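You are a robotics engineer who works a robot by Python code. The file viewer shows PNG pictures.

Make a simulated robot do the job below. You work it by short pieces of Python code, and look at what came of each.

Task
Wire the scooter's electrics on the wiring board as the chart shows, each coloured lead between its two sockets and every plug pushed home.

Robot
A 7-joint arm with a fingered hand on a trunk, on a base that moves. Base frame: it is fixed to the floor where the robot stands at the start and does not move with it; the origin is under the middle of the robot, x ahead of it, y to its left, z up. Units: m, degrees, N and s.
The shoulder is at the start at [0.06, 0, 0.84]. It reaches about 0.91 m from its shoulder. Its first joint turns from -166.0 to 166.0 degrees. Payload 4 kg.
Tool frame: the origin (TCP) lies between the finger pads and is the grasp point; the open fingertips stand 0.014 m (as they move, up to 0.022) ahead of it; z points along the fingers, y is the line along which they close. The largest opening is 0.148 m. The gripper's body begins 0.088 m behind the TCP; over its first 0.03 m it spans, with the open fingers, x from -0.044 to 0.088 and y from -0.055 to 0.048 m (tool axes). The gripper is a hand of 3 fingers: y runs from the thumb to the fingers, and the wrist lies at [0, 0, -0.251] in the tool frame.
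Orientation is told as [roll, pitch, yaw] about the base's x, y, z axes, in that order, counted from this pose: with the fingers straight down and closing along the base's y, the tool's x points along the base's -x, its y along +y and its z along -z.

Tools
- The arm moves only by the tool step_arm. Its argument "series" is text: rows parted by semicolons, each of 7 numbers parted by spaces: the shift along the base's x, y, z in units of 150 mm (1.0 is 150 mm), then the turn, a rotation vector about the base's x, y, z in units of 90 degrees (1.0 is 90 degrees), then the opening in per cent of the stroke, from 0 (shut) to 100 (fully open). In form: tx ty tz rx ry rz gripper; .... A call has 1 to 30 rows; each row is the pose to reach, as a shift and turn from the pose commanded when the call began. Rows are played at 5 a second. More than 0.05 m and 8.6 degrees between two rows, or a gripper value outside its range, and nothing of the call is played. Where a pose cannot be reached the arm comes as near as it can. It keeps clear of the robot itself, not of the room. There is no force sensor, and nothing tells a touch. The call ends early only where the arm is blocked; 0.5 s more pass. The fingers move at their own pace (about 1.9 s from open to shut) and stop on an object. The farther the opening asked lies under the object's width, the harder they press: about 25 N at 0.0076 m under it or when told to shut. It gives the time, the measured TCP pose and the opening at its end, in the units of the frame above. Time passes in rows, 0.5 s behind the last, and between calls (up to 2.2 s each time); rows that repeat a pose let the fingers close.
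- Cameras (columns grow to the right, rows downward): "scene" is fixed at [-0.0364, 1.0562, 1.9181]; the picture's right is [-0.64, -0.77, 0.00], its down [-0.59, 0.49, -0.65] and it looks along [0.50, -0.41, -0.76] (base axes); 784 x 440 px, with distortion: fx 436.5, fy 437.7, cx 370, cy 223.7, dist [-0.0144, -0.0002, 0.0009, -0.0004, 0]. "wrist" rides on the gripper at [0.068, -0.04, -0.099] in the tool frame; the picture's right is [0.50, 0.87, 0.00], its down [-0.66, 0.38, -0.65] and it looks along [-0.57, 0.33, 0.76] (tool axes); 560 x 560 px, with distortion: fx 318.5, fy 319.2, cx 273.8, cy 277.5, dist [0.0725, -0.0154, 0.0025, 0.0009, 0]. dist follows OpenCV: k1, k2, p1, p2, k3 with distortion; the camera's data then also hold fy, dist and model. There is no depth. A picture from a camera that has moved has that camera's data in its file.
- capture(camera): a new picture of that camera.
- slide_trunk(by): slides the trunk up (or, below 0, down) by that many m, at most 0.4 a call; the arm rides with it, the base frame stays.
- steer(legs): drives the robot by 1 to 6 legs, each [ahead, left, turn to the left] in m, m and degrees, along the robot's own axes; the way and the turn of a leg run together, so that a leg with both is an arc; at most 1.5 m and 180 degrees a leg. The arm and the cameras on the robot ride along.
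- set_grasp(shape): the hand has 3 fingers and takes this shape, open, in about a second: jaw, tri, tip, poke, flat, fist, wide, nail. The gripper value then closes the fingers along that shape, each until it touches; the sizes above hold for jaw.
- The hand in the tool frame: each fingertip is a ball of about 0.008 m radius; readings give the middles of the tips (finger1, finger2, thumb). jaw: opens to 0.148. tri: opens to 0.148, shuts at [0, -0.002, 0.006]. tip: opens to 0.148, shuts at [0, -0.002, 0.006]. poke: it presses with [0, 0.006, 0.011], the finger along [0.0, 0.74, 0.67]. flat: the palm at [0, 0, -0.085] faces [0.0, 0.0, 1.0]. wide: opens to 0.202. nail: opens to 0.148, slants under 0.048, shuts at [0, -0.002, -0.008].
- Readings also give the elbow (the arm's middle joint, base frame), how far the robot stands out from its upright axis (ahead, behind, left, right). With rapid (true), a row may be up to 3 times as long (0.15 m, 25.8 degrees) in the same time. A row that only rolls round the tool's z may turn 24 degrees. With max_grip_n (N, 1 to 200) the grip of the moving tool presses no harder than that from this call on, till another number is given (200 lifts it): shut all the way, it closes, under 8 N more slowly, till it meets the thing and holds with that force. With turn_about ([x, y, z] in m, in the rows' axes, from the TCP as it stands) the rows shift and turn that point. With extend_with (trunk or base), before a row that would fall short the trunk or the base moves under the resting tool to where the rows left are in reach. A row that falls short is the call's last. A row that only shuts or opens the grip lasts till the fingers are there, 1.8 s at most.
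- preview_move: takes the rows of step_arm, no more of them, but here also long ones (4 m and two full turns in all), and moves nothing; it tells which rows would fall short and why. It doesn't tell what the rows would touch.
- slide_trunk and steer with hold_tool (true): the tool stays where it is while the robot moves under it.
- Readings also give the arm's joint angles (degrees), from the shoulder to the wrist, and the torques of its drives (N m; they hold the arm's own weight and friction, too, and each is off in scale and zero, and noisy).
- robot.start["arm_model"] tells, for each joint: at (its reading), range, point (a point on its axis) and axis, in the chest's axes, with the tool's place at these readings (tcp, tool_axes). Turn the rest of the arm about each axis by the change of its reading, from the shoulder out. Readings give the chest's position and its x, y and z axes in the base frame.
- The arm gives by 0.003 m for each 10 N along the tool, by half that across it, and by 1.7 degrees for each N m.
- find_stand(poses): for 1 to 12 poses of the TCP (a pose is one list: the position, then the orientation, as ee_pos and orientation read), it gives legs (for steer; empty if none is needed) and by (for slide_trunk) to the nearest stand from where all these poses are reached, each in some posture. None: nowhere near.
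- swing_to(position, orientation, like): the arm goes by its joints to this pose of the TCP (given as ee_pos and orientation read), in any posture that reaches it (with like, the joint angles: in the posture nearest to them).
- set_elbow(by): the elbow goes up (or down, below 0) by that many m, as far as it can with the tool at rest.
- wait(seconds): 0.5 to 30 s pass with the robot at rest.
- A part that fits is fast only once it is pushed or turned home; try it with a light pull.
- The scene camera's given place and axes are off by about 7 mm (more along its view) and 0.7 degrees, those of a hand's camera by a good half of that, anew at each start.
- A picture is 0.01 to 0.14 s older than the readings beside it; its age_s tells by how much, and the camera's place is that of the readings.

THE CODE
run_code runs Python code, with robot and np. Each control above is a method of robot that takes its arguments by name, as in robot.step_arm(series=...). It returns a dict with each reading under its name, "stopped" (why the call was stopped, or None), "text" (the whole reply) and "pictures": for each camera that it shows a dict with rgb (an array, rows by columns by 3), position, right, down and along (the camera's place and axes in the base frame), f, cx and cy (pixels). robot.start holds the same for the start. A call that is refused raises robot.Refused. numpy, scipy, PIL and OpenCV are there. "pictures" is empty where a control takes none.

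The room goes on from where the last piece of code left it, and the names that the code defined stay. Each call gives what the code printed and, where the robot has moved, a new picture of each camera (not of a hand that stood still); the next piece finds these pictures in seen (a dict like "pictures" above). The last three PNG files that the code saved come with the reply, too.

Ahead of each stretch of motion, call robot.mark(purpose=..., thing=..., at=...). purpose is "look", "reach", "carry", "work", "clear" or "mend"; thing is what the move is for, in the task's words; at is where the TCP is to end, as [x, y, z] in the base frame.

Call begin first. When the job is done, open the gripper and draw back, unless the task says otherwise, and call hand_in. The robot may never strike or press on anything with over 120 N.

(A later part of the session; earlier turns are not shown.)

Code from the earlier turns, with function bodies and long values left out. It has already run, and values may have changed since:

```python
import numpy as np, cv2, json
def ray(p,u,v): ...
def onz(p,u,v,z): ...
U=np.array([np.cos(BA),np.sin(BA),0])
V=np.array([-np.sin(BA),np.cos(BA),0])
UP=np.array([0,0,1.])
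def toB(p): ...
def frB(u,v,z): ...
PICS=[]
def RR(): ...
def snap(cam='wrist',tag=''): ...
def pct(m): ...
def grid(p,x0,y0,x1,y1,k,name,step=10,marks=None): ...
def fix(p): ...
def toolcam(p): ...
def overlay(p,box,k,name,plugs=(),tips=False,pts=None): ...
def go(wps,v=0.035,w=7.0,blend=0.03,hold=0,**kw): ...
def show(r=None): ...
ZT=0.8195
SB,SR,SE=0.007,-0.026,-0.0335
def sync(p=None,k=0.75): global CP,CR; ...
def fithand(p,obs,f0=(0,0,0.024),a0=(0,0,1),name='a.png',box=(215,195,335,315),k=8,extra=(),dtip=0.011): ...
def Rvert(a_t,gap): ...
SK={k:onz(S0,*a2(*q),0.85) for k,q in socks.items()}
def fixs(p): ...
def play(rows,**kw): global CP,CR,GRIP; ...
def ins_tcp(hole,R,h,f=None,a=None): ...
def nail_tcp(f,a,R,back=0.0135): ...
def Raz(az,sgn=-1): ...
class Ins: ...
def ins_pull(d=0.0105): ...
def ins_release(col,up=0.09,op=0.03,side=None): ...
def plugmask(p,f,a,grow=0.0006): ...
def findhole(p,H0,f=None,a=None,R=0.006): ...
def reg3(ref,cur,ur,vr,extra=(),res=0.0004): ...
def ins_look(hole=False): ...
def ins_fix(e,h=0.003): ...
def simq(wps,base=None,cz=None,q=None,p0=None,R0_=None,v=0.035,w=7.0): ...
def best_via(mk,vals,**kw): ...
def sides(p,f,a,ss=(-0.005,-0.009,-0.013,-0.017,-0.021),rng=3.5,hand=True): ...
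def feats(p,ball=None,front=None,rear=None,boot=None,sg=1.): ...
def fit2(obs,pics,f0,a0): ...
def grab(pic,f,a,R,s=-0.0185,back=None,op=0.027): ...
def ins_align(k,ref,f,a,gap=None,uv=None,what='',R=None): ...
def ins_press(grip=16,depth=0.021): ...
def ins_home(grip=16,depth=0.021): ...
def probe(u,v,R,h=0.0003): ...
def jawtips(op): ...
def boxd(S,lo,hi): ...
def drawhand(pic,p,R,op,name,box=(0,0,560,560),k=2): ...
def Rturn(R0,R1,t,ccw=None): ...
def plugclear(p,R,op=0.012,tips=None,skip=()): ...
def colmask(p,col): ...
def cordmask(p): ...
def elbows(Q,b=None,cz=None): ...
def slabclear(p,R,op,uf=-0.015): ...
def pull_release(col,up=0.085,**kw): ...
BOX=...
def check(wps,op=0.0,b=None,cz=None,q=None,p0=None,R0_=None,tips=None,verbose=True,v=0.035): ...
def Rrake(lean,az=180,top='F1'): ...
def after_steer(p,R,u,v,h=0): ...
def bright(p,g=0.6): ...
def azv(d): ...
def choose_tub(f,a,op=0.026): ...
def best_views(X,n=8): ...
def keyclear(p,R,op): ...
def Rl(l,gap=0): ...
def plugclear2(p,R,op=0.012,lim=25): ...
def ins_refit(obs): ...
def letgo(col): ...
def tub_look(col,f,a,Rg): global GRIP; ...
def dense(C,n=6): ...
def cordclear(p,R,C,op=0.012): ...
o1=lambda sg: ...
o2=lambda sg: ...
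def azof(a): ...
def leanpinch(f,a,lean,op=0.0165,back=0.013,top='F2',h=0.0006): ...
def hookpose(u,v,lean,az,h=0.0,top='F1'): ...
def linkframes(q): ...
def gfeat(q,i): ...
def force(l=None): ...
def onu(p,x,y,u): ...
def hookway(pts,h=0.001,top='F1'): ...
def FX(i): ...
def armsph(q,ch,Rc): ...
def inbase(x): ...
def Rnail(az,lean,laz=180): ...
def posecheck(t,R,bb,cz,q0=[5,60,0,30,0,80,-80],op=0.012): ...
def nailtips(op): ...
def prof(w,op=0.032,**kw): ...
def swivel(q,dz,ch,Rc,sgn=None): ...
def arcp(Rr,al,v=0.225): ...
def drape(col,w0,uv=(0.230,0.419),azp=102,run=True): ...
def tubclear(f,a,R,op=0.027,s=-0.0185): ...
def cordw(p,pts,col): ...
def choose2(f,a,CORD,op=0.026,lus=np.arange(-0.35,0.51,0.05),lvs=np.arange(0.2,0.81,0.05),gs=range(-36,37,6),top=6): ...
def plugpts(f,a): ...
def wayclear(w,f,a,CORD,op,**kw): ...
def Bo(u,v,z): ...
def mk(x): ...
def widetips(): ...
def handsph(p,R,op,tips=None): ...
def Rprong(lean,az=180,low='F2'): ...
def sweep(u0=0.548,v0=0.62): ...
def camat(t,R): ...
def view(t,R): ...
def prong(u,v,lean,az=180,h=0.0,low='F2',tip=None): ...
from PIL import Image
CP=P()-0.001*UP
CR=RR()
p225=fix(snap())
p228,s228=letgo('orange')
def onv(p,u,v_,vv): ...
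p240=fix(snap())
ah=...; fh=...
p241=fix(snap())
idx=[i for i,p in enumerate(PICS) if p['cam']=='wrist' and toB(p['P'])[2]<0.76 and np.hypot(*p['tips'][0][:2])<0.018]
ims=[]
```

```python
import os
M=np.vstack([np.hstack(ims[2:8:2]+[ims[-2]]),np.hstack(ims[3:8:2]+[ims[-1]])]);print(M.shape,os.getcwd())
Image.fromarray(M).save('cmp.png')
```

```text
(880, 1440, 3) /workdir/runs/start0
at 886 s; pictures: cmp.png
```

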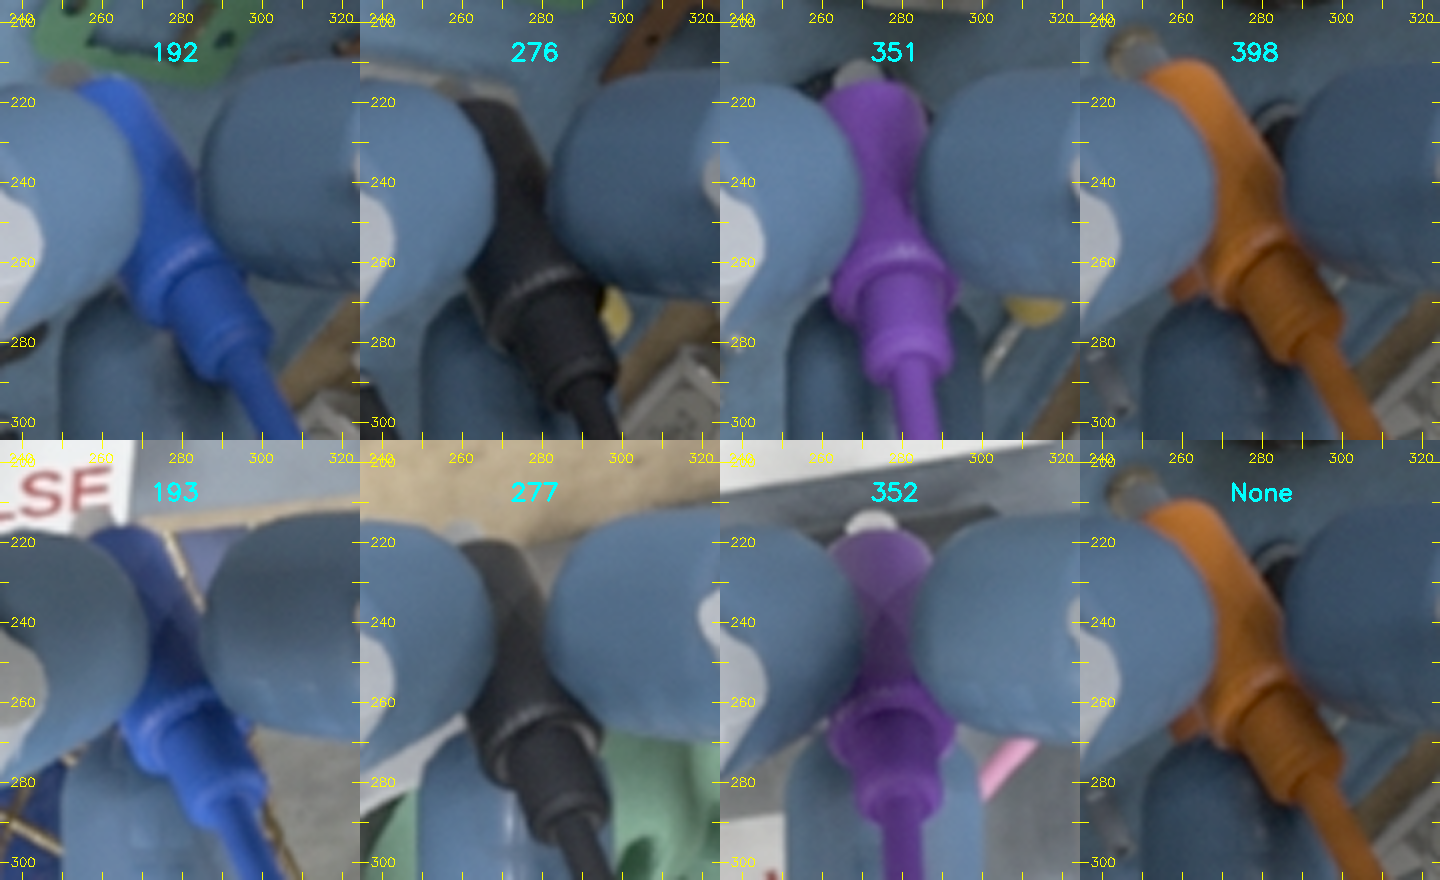

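```python
robot.mark(purpose='mend',thing='orange lead free plug (grip too near its rear edge)',at=list(map(float,CP-0.004*UP)))
p0=CP.copy()
play([(p0,CR,pct(0.021)),(p0-0.002*UP,CR,pct(0.021)),(p0-0.0042*UP,CR,pct(0.021)),(p0-0.0042*UP,CR,pct(0.021)),(p0-0.0042*UP,CR,pct(0.009)),(p0-0.0042*UP,CR,pct(0.009))],max_grip_n=7);show()
p242=fix(snap());overlay(bright(p242,0.8),(215,195,335,315),7,'a1.png',tips=True)
```

```text
t 888.2 stopped None B [-0.0204  1.0651  0.6755] ori [27.8, 0.2, -77.5] open 0.0112 meas-cmd mm [-1.7  2.   1.5] [ 0.1  0.3 -0. ]
  q [38.7, 55.4, 7.0, 131.1, -25.4, -30.1, -16.8] tq [0.32, -10.43, 1.37, -0.51, -0.02, -0.66, 0.02] chest z 1.0581
  tips [[10.3, 6.6, 5.5], [-11.7, 5.8, 4.7], [-0.4, -10.6, 4.3]]
at 888 s; pictures: scene, wrist, a1.png
```

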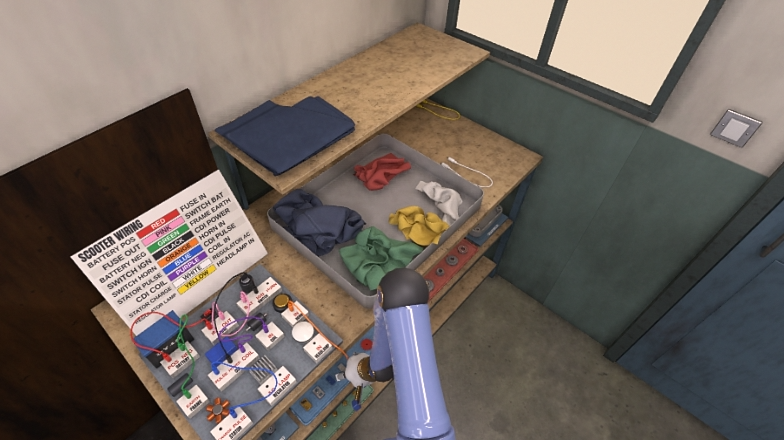

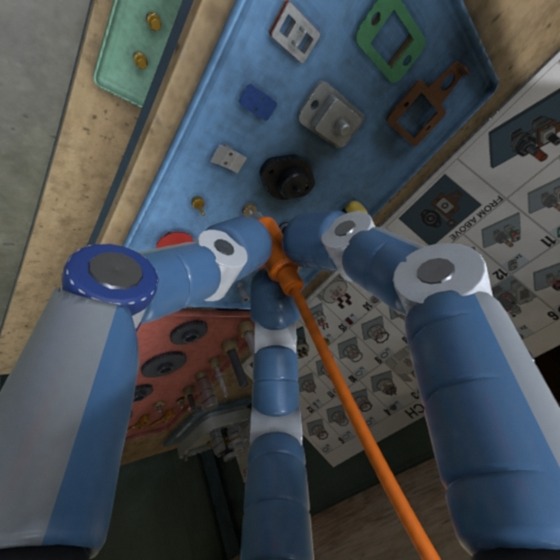

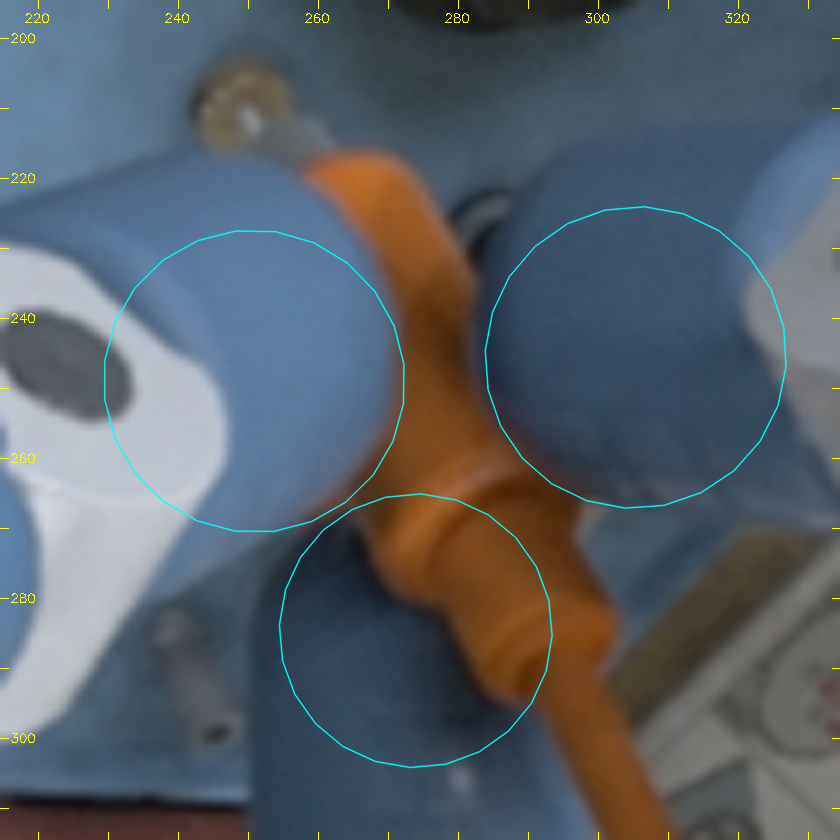

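```python
fh,ah=fithand(p242,[(SB,257.5,216.5,1.5),(0.,263.5,227,2),(SR,283.3,270.5,1),(SE,293,287.3,1),('w',SR,31,1.5)],fh,ah,dtip=0.012,name=None)
k='SW_HORN'
for gap in (-45,-38,-30,-22):
    R=Rvert(ah,gap);t=ins_tcp(SK[k],R,-0.0095,fh,ah);print(gap,plugclear2(t,R,0.012),plugclear2(t,R,0.026),keyclear(t,R,0.012),keyclear(t,R,0.026))
sync(p242);Ri=Rvert(ah,-34);ph=ins_tcp(SK[k],Ri,0.025,fh,ah)
w=[(CP-0.026*U+0.03*UP-0.004*V,None,None),(frB(-0.066,1.04,0.77),Rl(28,0),None),(frB(-0.066,1.03,0.83),Rl(24,-8),None),(frB(-0.045,1.04,0.92),Rl(18,-28),None),(frB(0.03,1.07,0.995),Rl(16,-50),None),(frB(0.16,1.10,1.02),Rl(20,-55),None),(frB(0.255,1.085,0.985),Rl(25,-42),None),(ph,Ri,None)]
Q,e,m=check(w,0.011,v=0.03);print(Q[::3].round(0),toB(ph))
```

```text
res [-0.1 -0.1 -0.5 -0.1  1.3  1.  -1.  -0.8  0.5 -0.1 -0.   0.1 -0.3] sd mm [0.5 0.5 0.6] deg [1.5 1. ]
f [-0.6 -6.1 24. ] a [-0.006 -0.389  0.921] theta 22.9 tips along [-22.1 -22.4 -16.5] dist [11.7 11.7 11.8]
-45 {'SW_IGN': (12, 16)} {'SW_IGN': (12, 19)} 13 9
-38 {'SW_IGN': (15, 12)} {'SW_IGN': (16, 15)} 15 10
-30 {'SW_IGN': (12, 8)} {'SW_IGN': (13, 10)} 16 11
-22 {'SW_IGN': (10, 5)} {'SW_IGN': (10, 6)} 17 11
rows 25 ik err 0.0002 q end [ 23.  53.  32.  65. -46.  53.  52.] travel 533 max|q| [ 63.  55.  37. 143.  46.  61.  69.] min q4 65.0 
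  clear mm {'bench': (23, 0, 3)}
[[ 39.  55.   7. 131. -25. -30. -17.]
 [ 45.  46.   8. 139. -30. -28. -15.]
 [ 54.  27.  17. 143. -32. -13.  -2.]
 [ 63.  12.  36. 138. -22.  14.  14.]
 [ 51.   9.  35. 123. -21.  35.  40.]
 [ 39.  18.  34. 105. -29.  51.  61.]
 [ 28.  30.  32.  86. -36.  60.  69.]
 [ 24.  42.  31.  71. -43.  59.  61.]
 [ 23.  52.  32.  66. -46.  53.  53.]] [0.2741 1.0926 0.9188]
at 888 s; pictures: none, as the robot has not moved
```

```python
Ri=Rvert(ah,-38);ph=ins_tcp(SK[k],Ri,0.025,fh,ah);w[-1]=(ph,Ri,None)
robot.mark(purpose='carry',thing='orange lead to SWITCH HORN socket',at=list(map(float,ph)))
go(w,v=0.03,blend=0.015,hold=2);show()
p243=fix(snap());overlay(p243,(205,155,345,315),6,'a2.png',plugs=[(p243['P']+p243['R']@fh,p243['R']@ah)],pts=[SK[k]])
```

```text
t 894.1 stopped None B [0.2745 1.0912 0.9167] ori [23.0, 0.2, -121.6] open 0.0074 meas-cmd mm [ 0.5 -1.6 -2.1] [-0.2 -0.  -0.1]
  q [18.7, 52.3, 25.3, 64.3, -41.3, 52.4, 54.3] tq [0.35, -14.18, 3.26, -6.68, -0.13, -0.39, 0.01] chest z 1.0589
  tips [[11.2, 5.3, 6.1], [-12.1, 7.0, 6.8], [0.3, -10.8, 6.6]]
at 894 s; pictures: scene, wrist, a2.png
```

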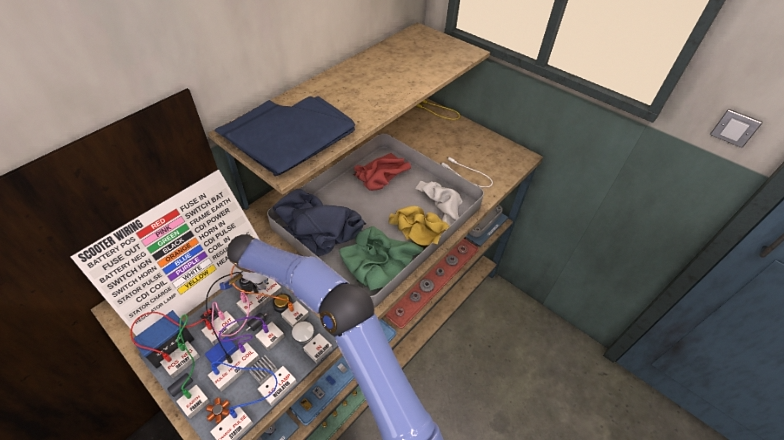

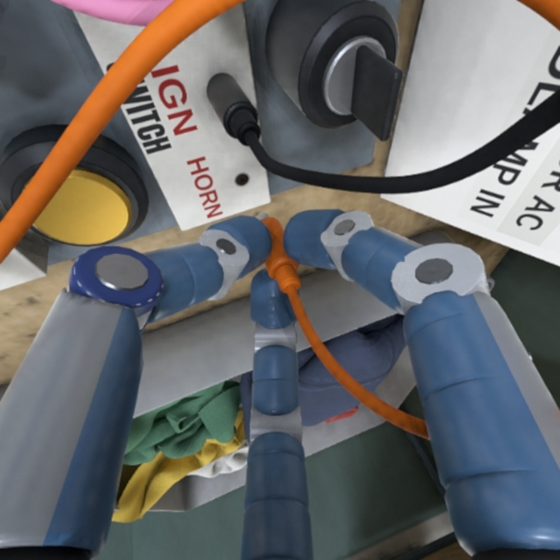

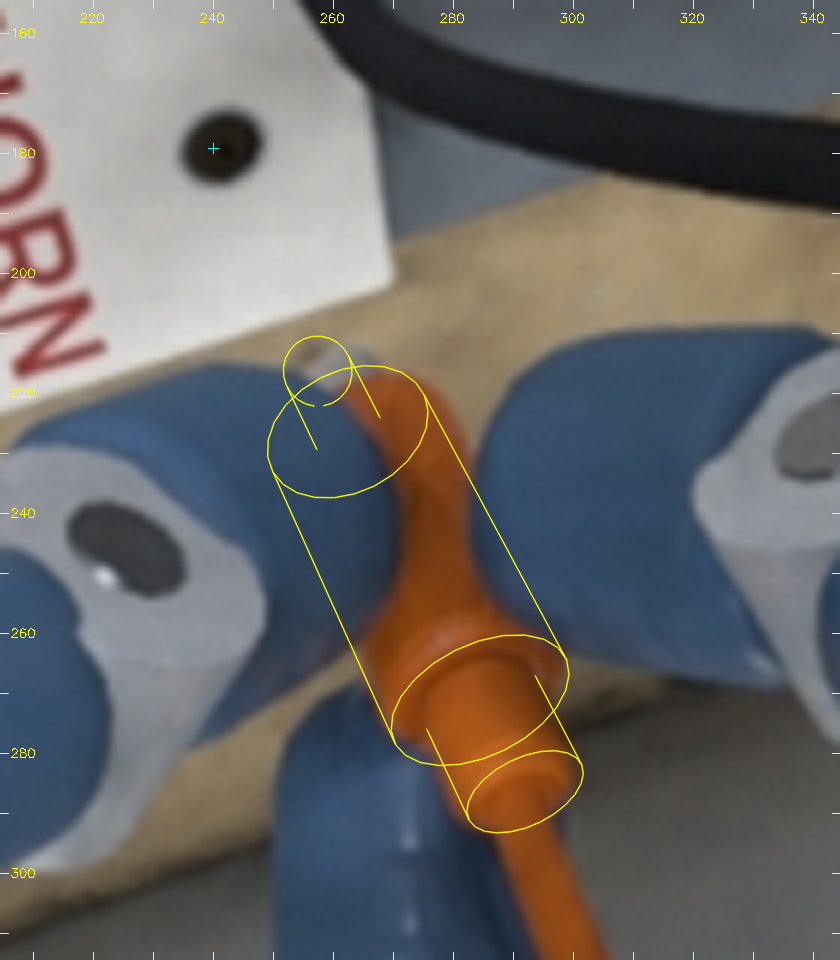

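```python
grid(bright(p243,0.75),240,200,320,300,10,'a3.png',step=5)
fh,ah=fithand(p243,[(SB,263,217.5,1.2),(0.,267.8,227.5,2),(SR,282,268.8,1),(SE,289,286,1),('w',SR,31,1.5)],fh,ah,dtip=0.012,name='c.png')
```

```text
res [ 0.1 -0.2 -0.5 -0.2  0.9  1.4 -0.6 -1.1  0.4  0.2 -0.  -0.2  0.3] sd mm [0.5 0.4 0.6] deg [1.2 0.9]
f [-0.9 -3.9 25.9] a [-0.001 -0.286  0.958] theta 16.6 tips along [-21.6 -21.4 -16.5] dist [12.5 12.3 12.2]
at 894 s; pictures: a3.png, c.png
```

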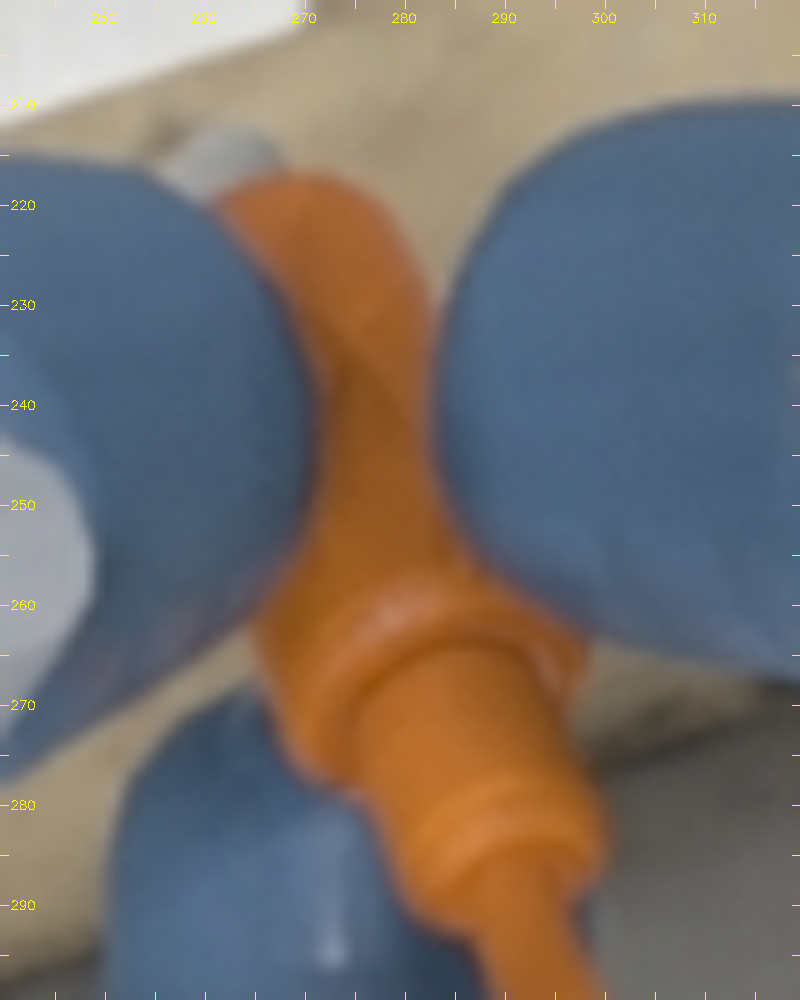

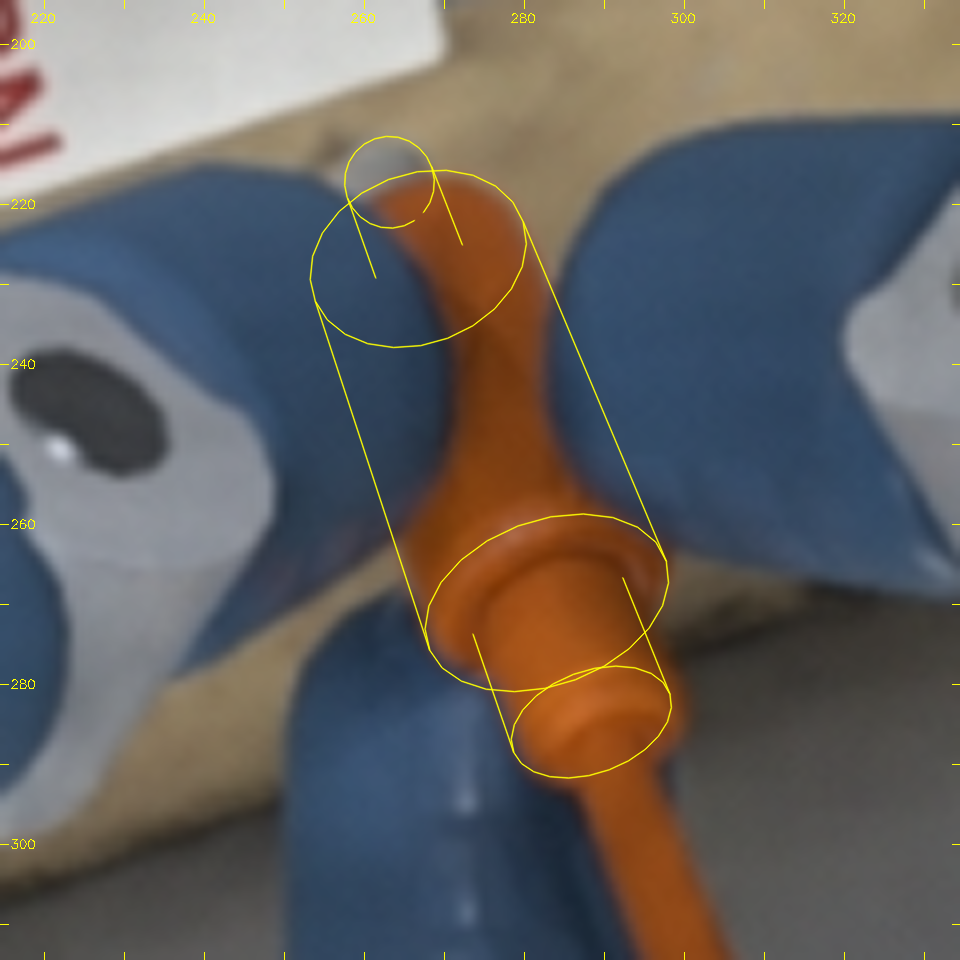

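```python
for gap in (-45,-38):
    R=Rvert(ah,gap);t=ins_tcp(SK[k],R,-0.0125,fh,ah);print(gap,plugclear2(t,R,0.012),plugclear2(t,R,0.026),keyclear(t,R,0.012),keyclear(t,R,0.026))
ins_align('SW_HORN',p243,fh,ah,gap=-39,what='orange plug into SWITCH HORN socket')
```

```text
-45 {'SW_IGN': (12, 15)} {'SW_IGN': (12, 17)} 10 6
-38 {'SW_IGN': (15, 15)} {'SW_IGN': (16, 18)} 11 7
hole corr 0.99
hole [0.2777 1.09   0.8598] was [0.2769 1.0902 0.8598]
  hole seen [-0.3  0.2  0. ] corr 0.99
tip-hole mm [ 0.1 -0.4  5.1] axis [-0.003 -0.001 -1.   ]
t 895.6 stopped None B [0.2754 1.0929 0.8998] ori [16.5, -0.1, -122.3] open 0.0085 meas-cmd mm [ 0.2 -1.5 -1.5] [-0.3  0.2  0.2]
  q [18.6, 58.5, 27.3, 53.9, -37.3, 60.8, 48.7] tq [0.46, -14.93, 3.36, -6.3, -0.07, -0.33, 0.02] chest z 1.0589
  tips [[12.0, 5.7, 5.7], [-12.4, 7.5, 5.8], [0.3, -10.8, 6.6]]
at 896 s; pictures: scene, wrist, a.png
```

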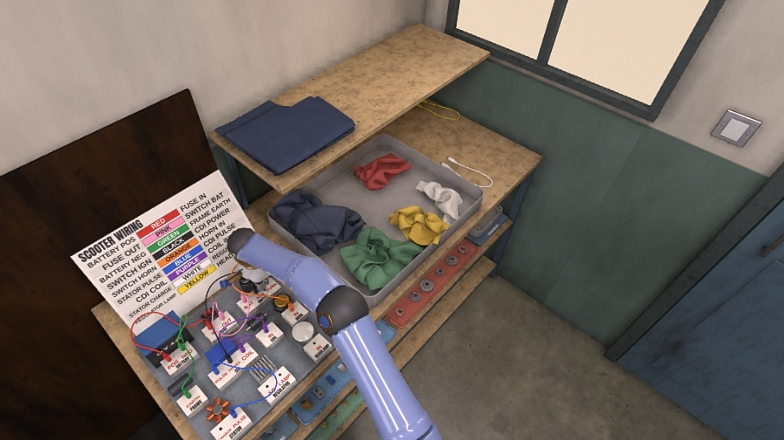

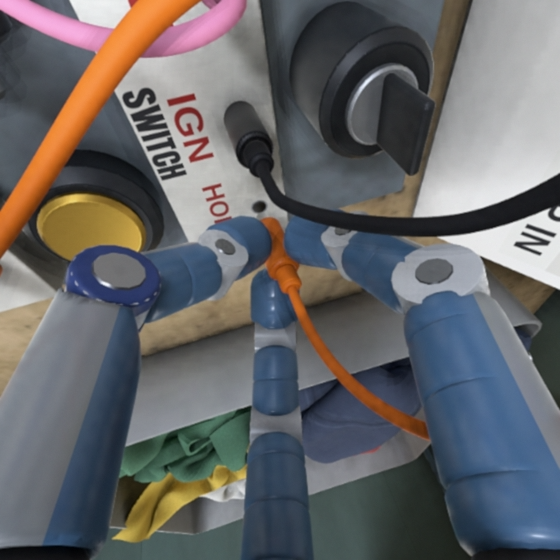

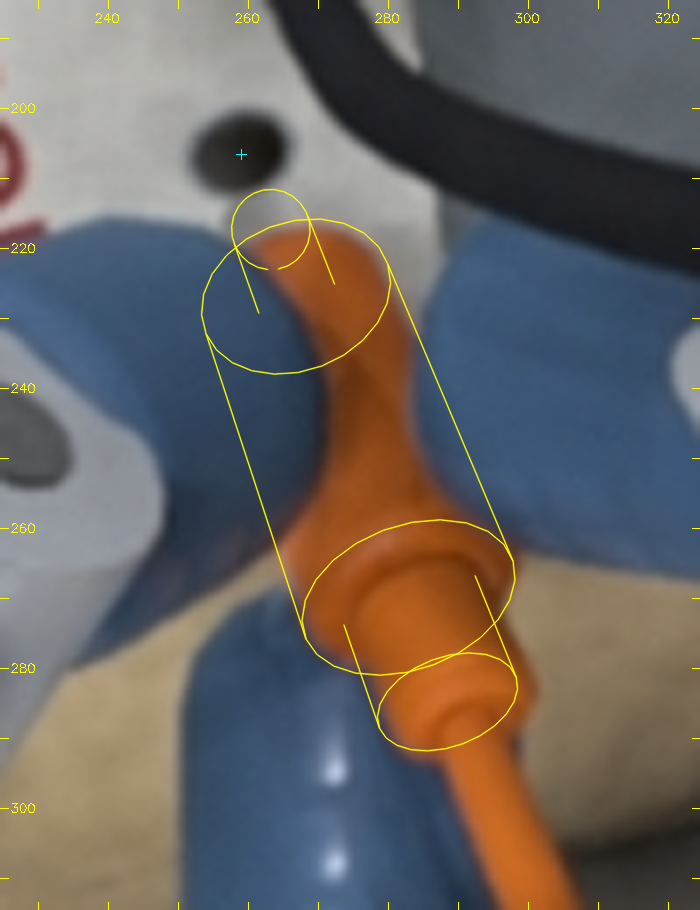

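```python
t=ins_refit([(SB,262.3,217.7,1.2),(0.,267.5,227.5,2),(SR,282.8,268.8,1),(SE,290.3,285.5,1),('w',SR,31,1.5)])
if t<7: print(ins_press(depth=0.0205))
```

```text
res [ 0.2 -0.2 -0.5 -0.1  1.   1.1 -0.5 -1.   0.4  0.6 -0.1 -0.5  0.7] sd mm [0.5 0.4 0.6] deg [1.2 0.8]
f [-1.  -4.  25.9] a [-0.013 -0.301  0.954] theta 17.5 tips along [-22.4 -22.5 -16.4] dist [13.1 12.7 12.4]
tip-hole [-0.2 -0.4  5.1] tilt 1.3 [-0.023 -0.001 -1.   ]
  reg [ 0.3 -1.8  0.5] score 0.95 TCP [0.2747 1.0937 0.8914]
tip-hole mm [-1.1  0.6 -3.9] axis [-0.022 -0.003 -1.   ]
half in, F 1.8 shift [-0.7 -0.   0. ]
t 898.5 stopped None B [0.2739 1.0952 0.8824] ori [16.9, -0.1, -122.5] open 0.0081 meas-cmd mm [-0.3 -0.1  6.7] [-0.5 -0.1  0. ]
  q [18.3, 59.4, 26.3, 55.7, -37.8, 58.1, 50.0] tq [-0.78, -8.43, 2.43, -1.99, 0.57, 0.26, 0.03] chest z 1.0608
  tips [[9.7, 4.4, 5.2], [-10.8, 6.4, 5.2], [0.6, -8.5, 3.5]]
  reg [-0.2 -1.   0.1] score 0.96 TCP [0.2743 1.0942 0.8825]
tip-hole mm [ -1.3   1.  -12.8] axis [-0.018 -0.006 -1.   ]
pressed, F 10.3
True
at 899 s; pictures: scene, wrist, c.png, b.png, a.png
```

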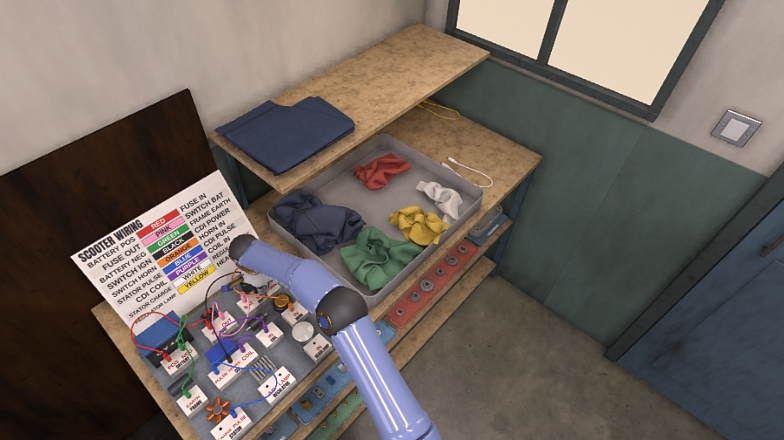

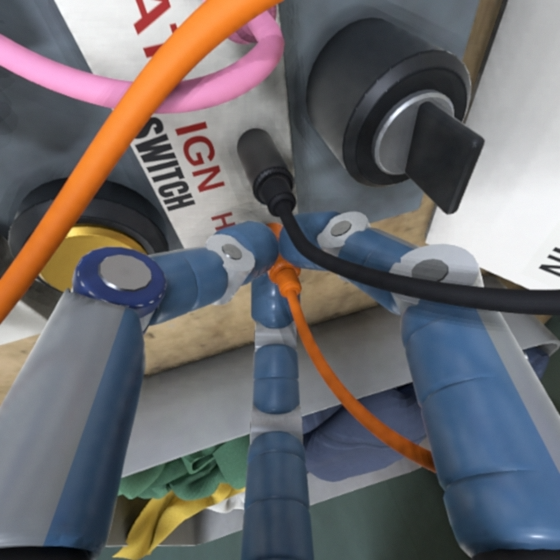

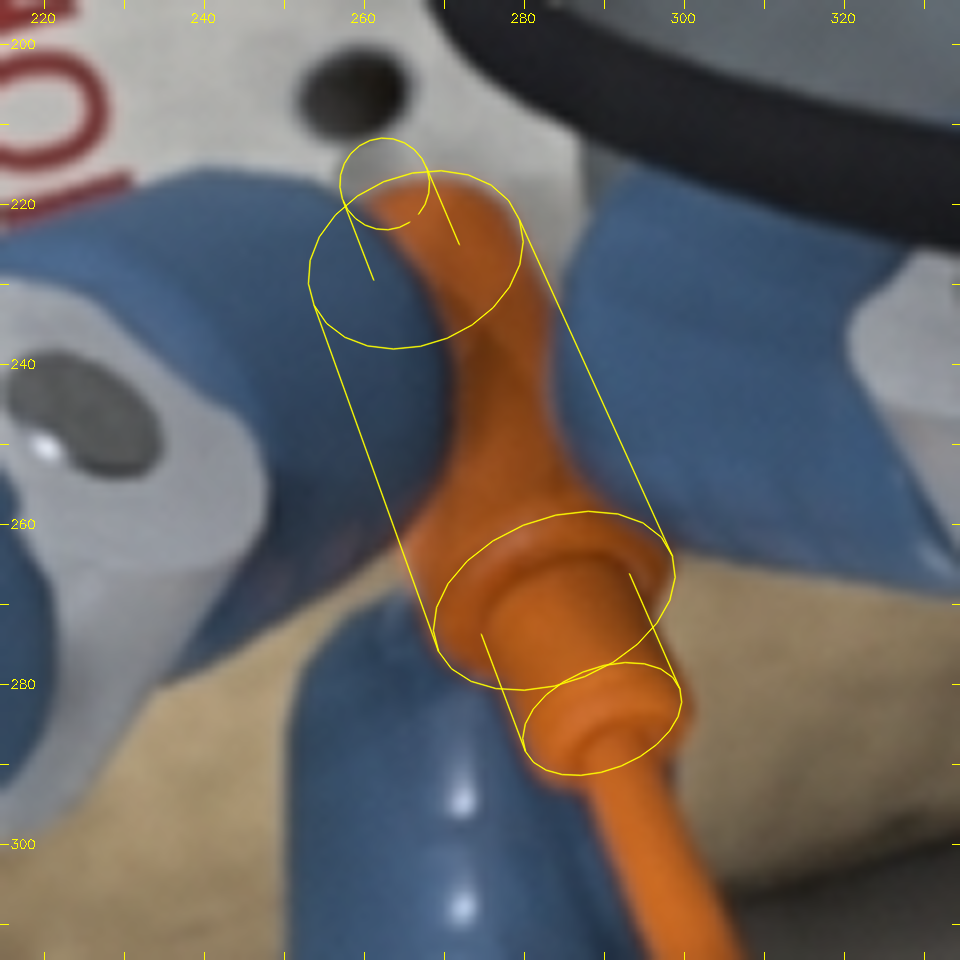

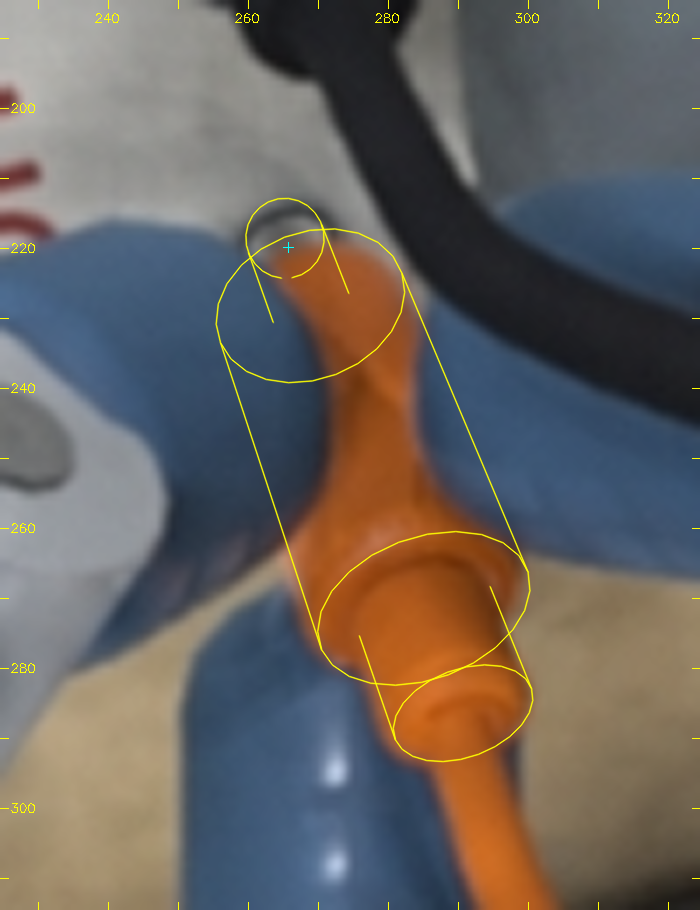

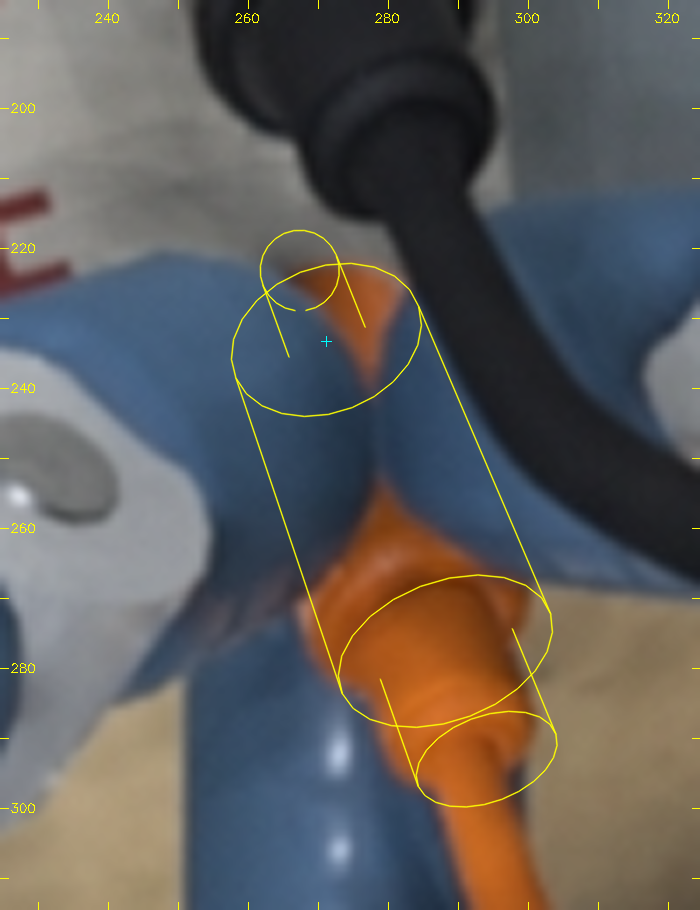

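```python
p244=pull_release('orange',op=0.025,up=0.06)
```

```text
t 899.4 stopped None B [0.2752 1.0944 0.8836] ori [16.4, -0.2, -122.3] open 0.0074 meas-cmd mm [ 0.4 -0.3 -2.1] [-0.3  0.3  0.2]
  q [18.3, 59.3, 26.4, 55.2, -37.3, 58.8, 49.4] tq [0.23, -16.93, 4.57, -8.11, -0.06, -0.74, -0.02] chest z 1.0593
  tips [[9.7, 4.4, 5.2], [-10.8, 6.4, 5.2], [-0.3, -7.5, 4.4]]
  reg [-0.8 -0.6 -0.1] score 0.95 TCP [0.2749 1.094  0.8841]
tip-hole mm [ -0.9   1.  -11.2] axis [-0.025 -0.002 -1.   ]
pull, F -3.6
rise mm 1.6
t 901.4 stopped None B [0.2614 1.1063 0.944 ] ori [16.6, -0.1, -122.3] open 0.0194 meas-cmd mm [-0.1  1.   2. ] [-0.4  0.1  0.2]
  q [19.6, 53.0, 29.7, 57.7, -37.4, 63.5, 50.0] tq [-0.12, -14.16, 3.74, -7.38, 0.0, -0.45, -0.02] chest z 1.0597
  tips [[12.0, 7.0, 3.6], [-13.6, 7.0, 5.0], [-0.4, -17.3, 6.4]]
at 902 s; pictures: scene, wrist, c.png, a.png
```

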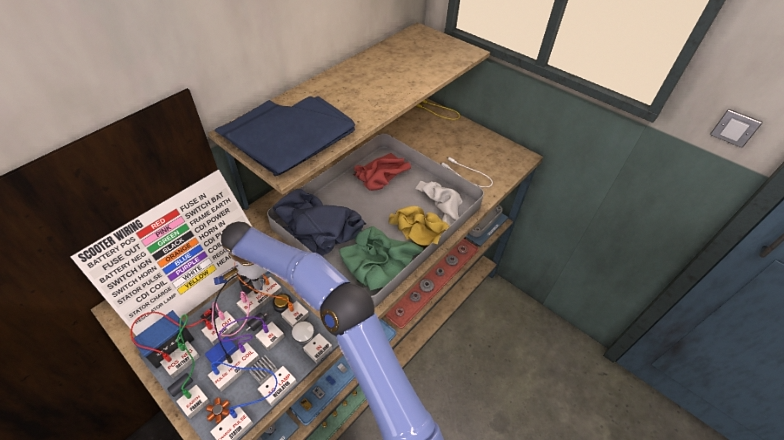

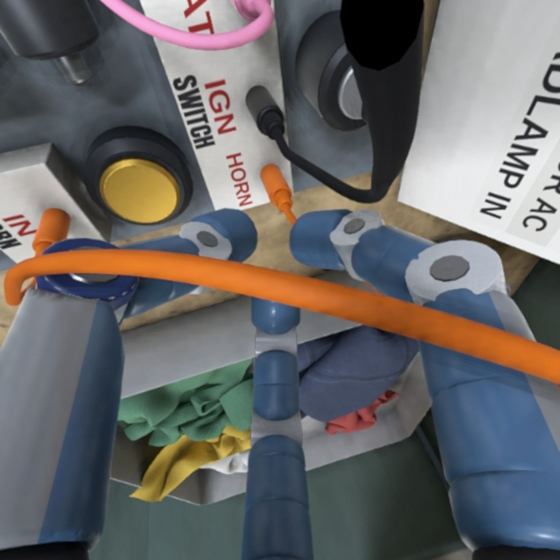

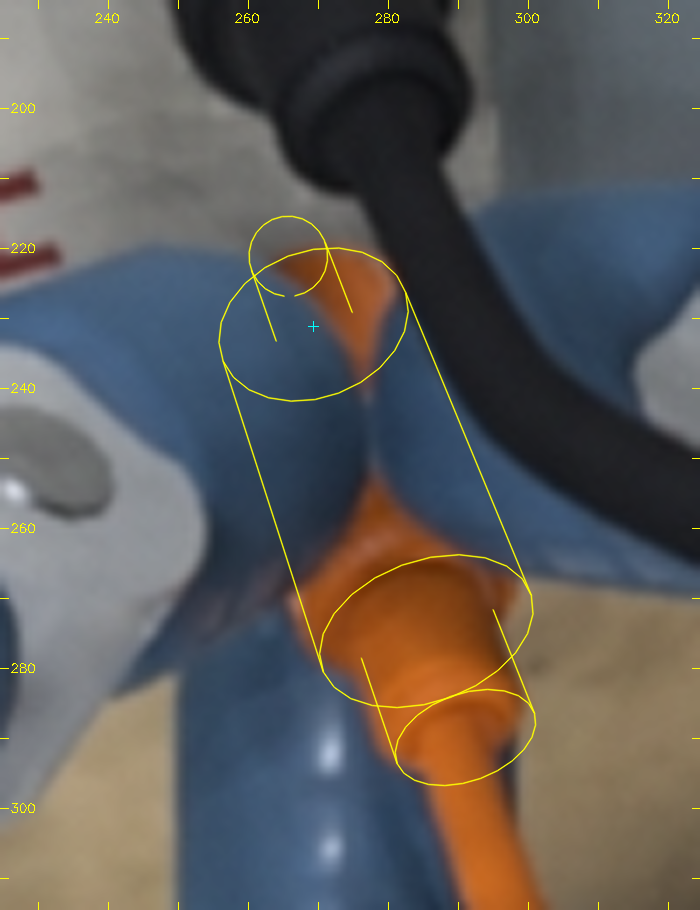

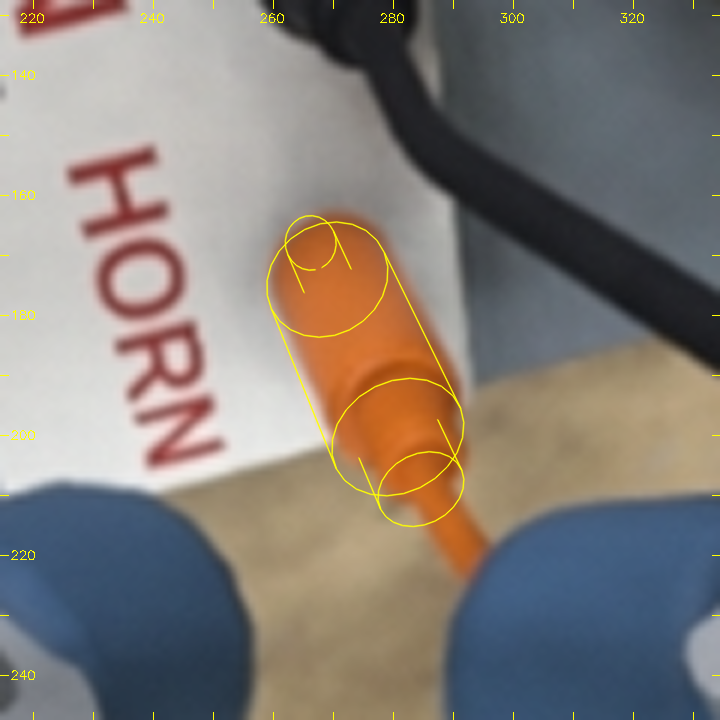

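```python
p245=fix(snap());s245=fixs(snap('scene'));show();print(force())
grid(bright(s245,0.75),190,230,330,360,8,'b4.png',step=10)
Image.fromarray(bright(p245,0.7)['rgb']).resize((1120,1120),Image.LANCZOS).save('a4.png')
print('cam',toB(p245['position']).round(3))
def atd(p,u,v,wpx,D=0.0035):
    o,d=ray(p,u,v);d=d/np.linalg.norm(d);return o+d*(p['f']*D/wpx)/max(d@p['along'],0.3)
for u,v,wp in [(290,213,7.5),(15,290,16),(100,262,26),(280,285,30),(450,330,32),(550,358,33)]: X=atd(p245,u,v,wp);print((u,v),toB(X).round(3),(p245['R'].T@(X-p245['P'])).round(3))
```

```text
t 901.4 stopped None B [0.2614 1.1063 0.944 ] ori [16.6, -0.1, -122.3] open 0.0194 meas-cmd mm [-0.1  1.   2. ] [-0.4  0.1  0.2]
  q [19.6, 53.0, 29.7, 57.7, -37.4, 63.5, 50.0] tq [-0.12, -14.16, 3.74, -7.38, 0.0, -0.45, -0.02] chest z 1.0597
  tips [[12.0, 7.0, 3.6], [-13.6, 7.0, 5.0], [-0.4, -17.3, 6.4]]
(array([-0.8, -0.7, -0.6]), array([-0.51, -0.18,  0.51, -0.74,  0.09, -0.18, -0.01]))
cam [0.253 1.194 1.021]
(290, 213) [0.277 1.098 0.907] [0.004 0.006 0.04 ]
(15, 290) [0.204 1.146 0.965] [-0.005 -0.061 -0.042]
(100, 262) [0.234 1.166 0.987] [ 0.029 -0.044 -0.059]
(280, 285) [0.256 1.165 0.999] [ 0.042 -0.025 -0.065]
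(450, 330) [0.272 1.162 1.008] [ 0.05  -0.008 -0.07 ]
(550, 358) [0.28  1.16  1.013] [ 0.053  0.001 -0.073]
at 902 s; pictures: b4.png, a4.png
```

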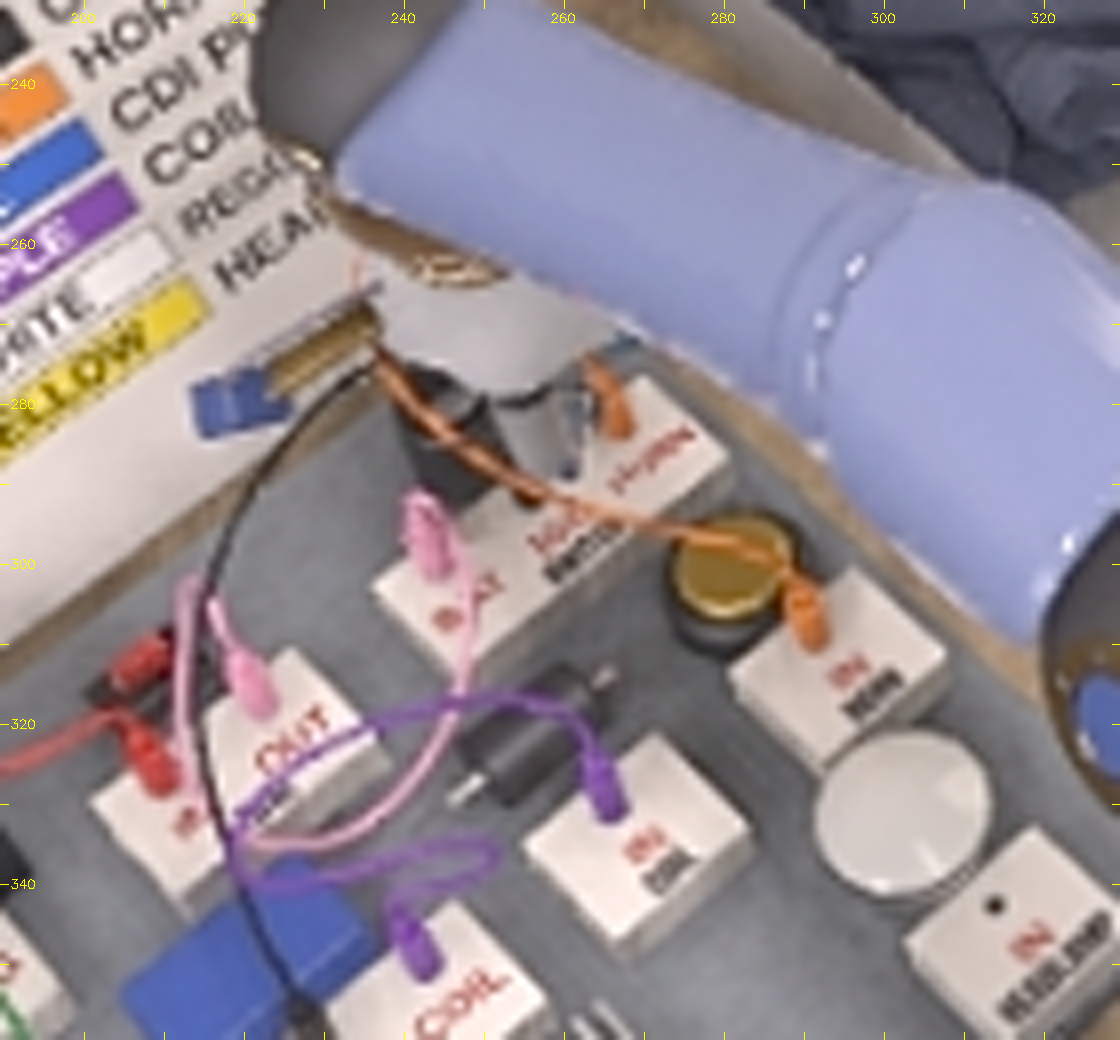

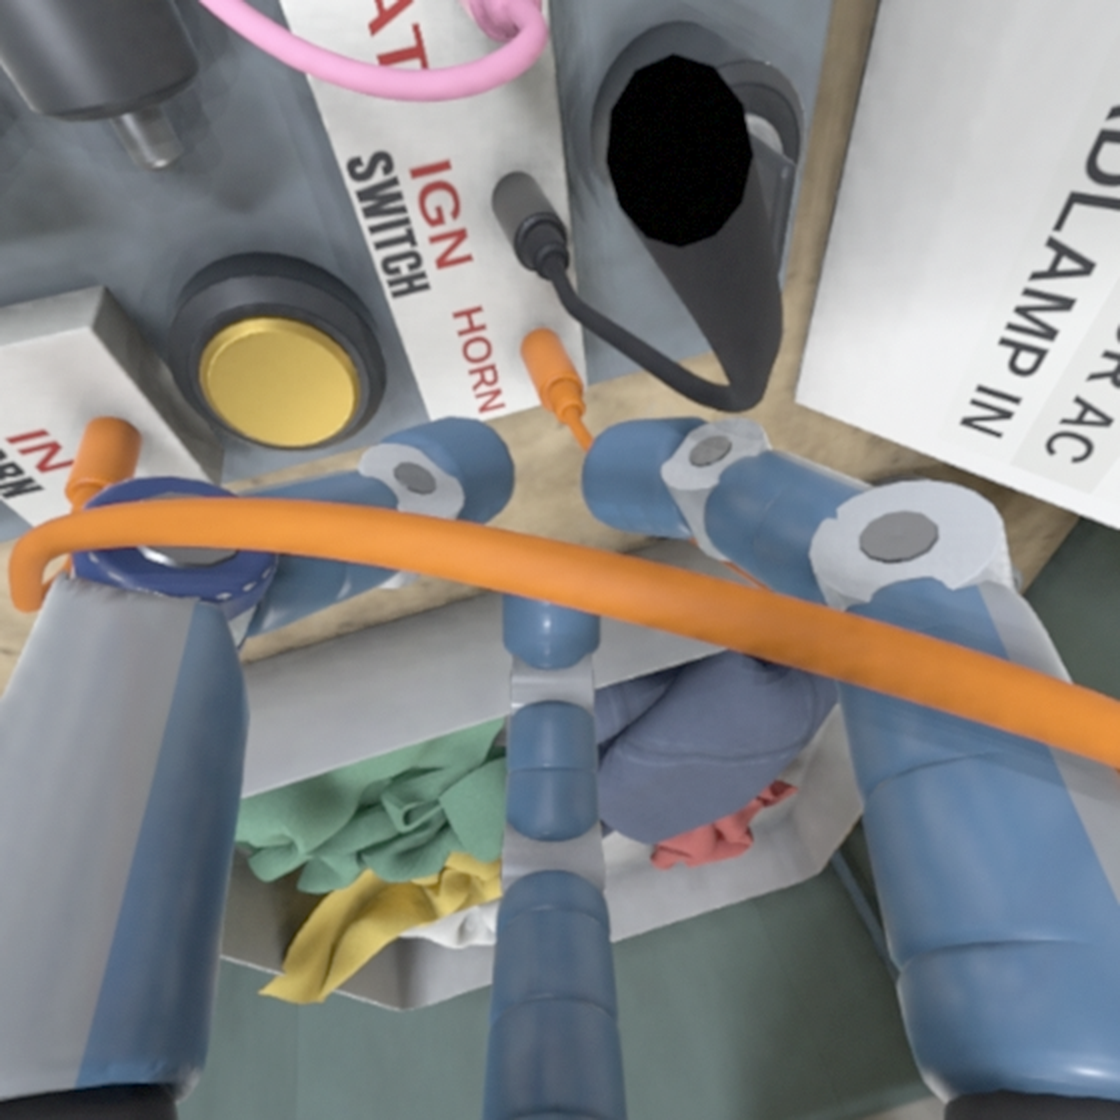

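```python
fW=frB(0.249,0.301,ZT+0.006);aW=U
for sg in (1,-1):
  for op in (0.032,0.026):
    R=Raz(0,sg);t=nail_tcp(fW,aW,R);S=handsph(t,R,op,nailtips(op));print(sg,op,{k:round(1e3*boxd(S,*BOX[k]).min()) for k in ('tubR','shelf')})
# thumb outline in the nail shape, from an earlier picture
print(toB(onz(p228,165,300,ZT+0.006)),toB(onz(p228,192,277,ZT+0.006)))
grid(bright(p228,0.8),110,240,240,380,6,'a5.png')
```

```text
1 0.032 {'tubR': 7, 'shelf': 42}
1 0.026 {'tubR': 9, 'shelf': 42}
-1 0.032 {'tubR': 24, 'shelf': 42}
-1 0.026 {'tubR': 24, 'shelf': 42}
[0.2367 0.2596 0.8255] [0.2399 0.2997 0.8255]
at 902 s; pictures: a5.png
```

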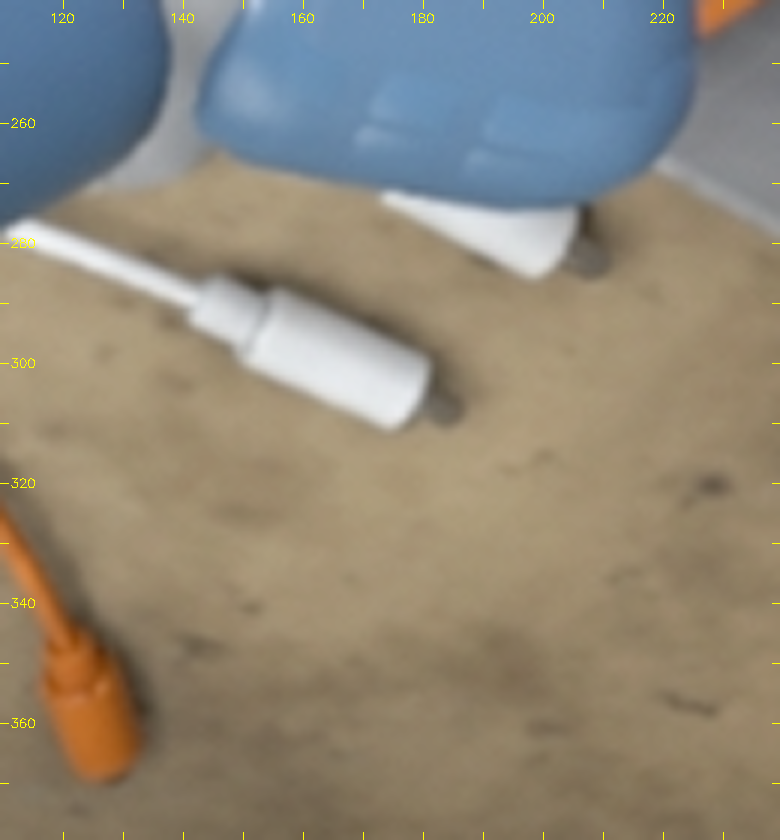

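```python
TC=toolcam(p225)
def onx(TC,u,v,n,c):
    o,d=ray(TC,u,v);return o+d*(c-o@n)/(d@n)
for x in (0.009,0.012):
    print('thumb knuckle',onx(TC,17,255,np.array([1.,0,0]),x).round(4),'distal joint',onx(TC,143,211,np.array([1.,0,0]),x-0.002).round(4))
n=np.array([np.cos(np.radians(-60)),np.sin(np.radians(-60)),0]);e=np.array([np.cos(np.radians(30)),np.sin(np.radians(30)),0])
for px in [(545,255),(403,216)]:
    X=onx(TC,*px,n,0.011);print('F1',round(X@e,4),X[2].round(4))
# scene view of the same pose
S_=[p for p in PICS if p['cam']=='scene'];print(len(S_))
n=np.array([1.,0,0])
for px in [(0,228),(40,226),(72,262),(120,203),(5,300)]: print(px,onx(TC,*px,n,0.011).round(4))
```

```text
thumb knuckle [ 0.009  -0.0603 -0.0445] distal joint [ 0.007  -0.0472 -0.0125]
thumb knuckle [ 0.012  -0.0591 -0.0472] distal joint [ 0.01   -0.0467 -0.0168]
F1 0.0597 -0.0466
F1 0.0441 -0.0188
105
(0, 228) [ 0.011  -0.0646 -0.0415]
(40, 226) [ 0.011  -0.0604 -0.0373]
(72, 262) [ 0.011  -0.0521 -0.0434]
(120, 203) [ 0.011  -0.0519 -0.0191]
(5, 300) [ 0.011  -0.056  -0.0558]
at 902 s; pictures: none, as the robot has not moved
```

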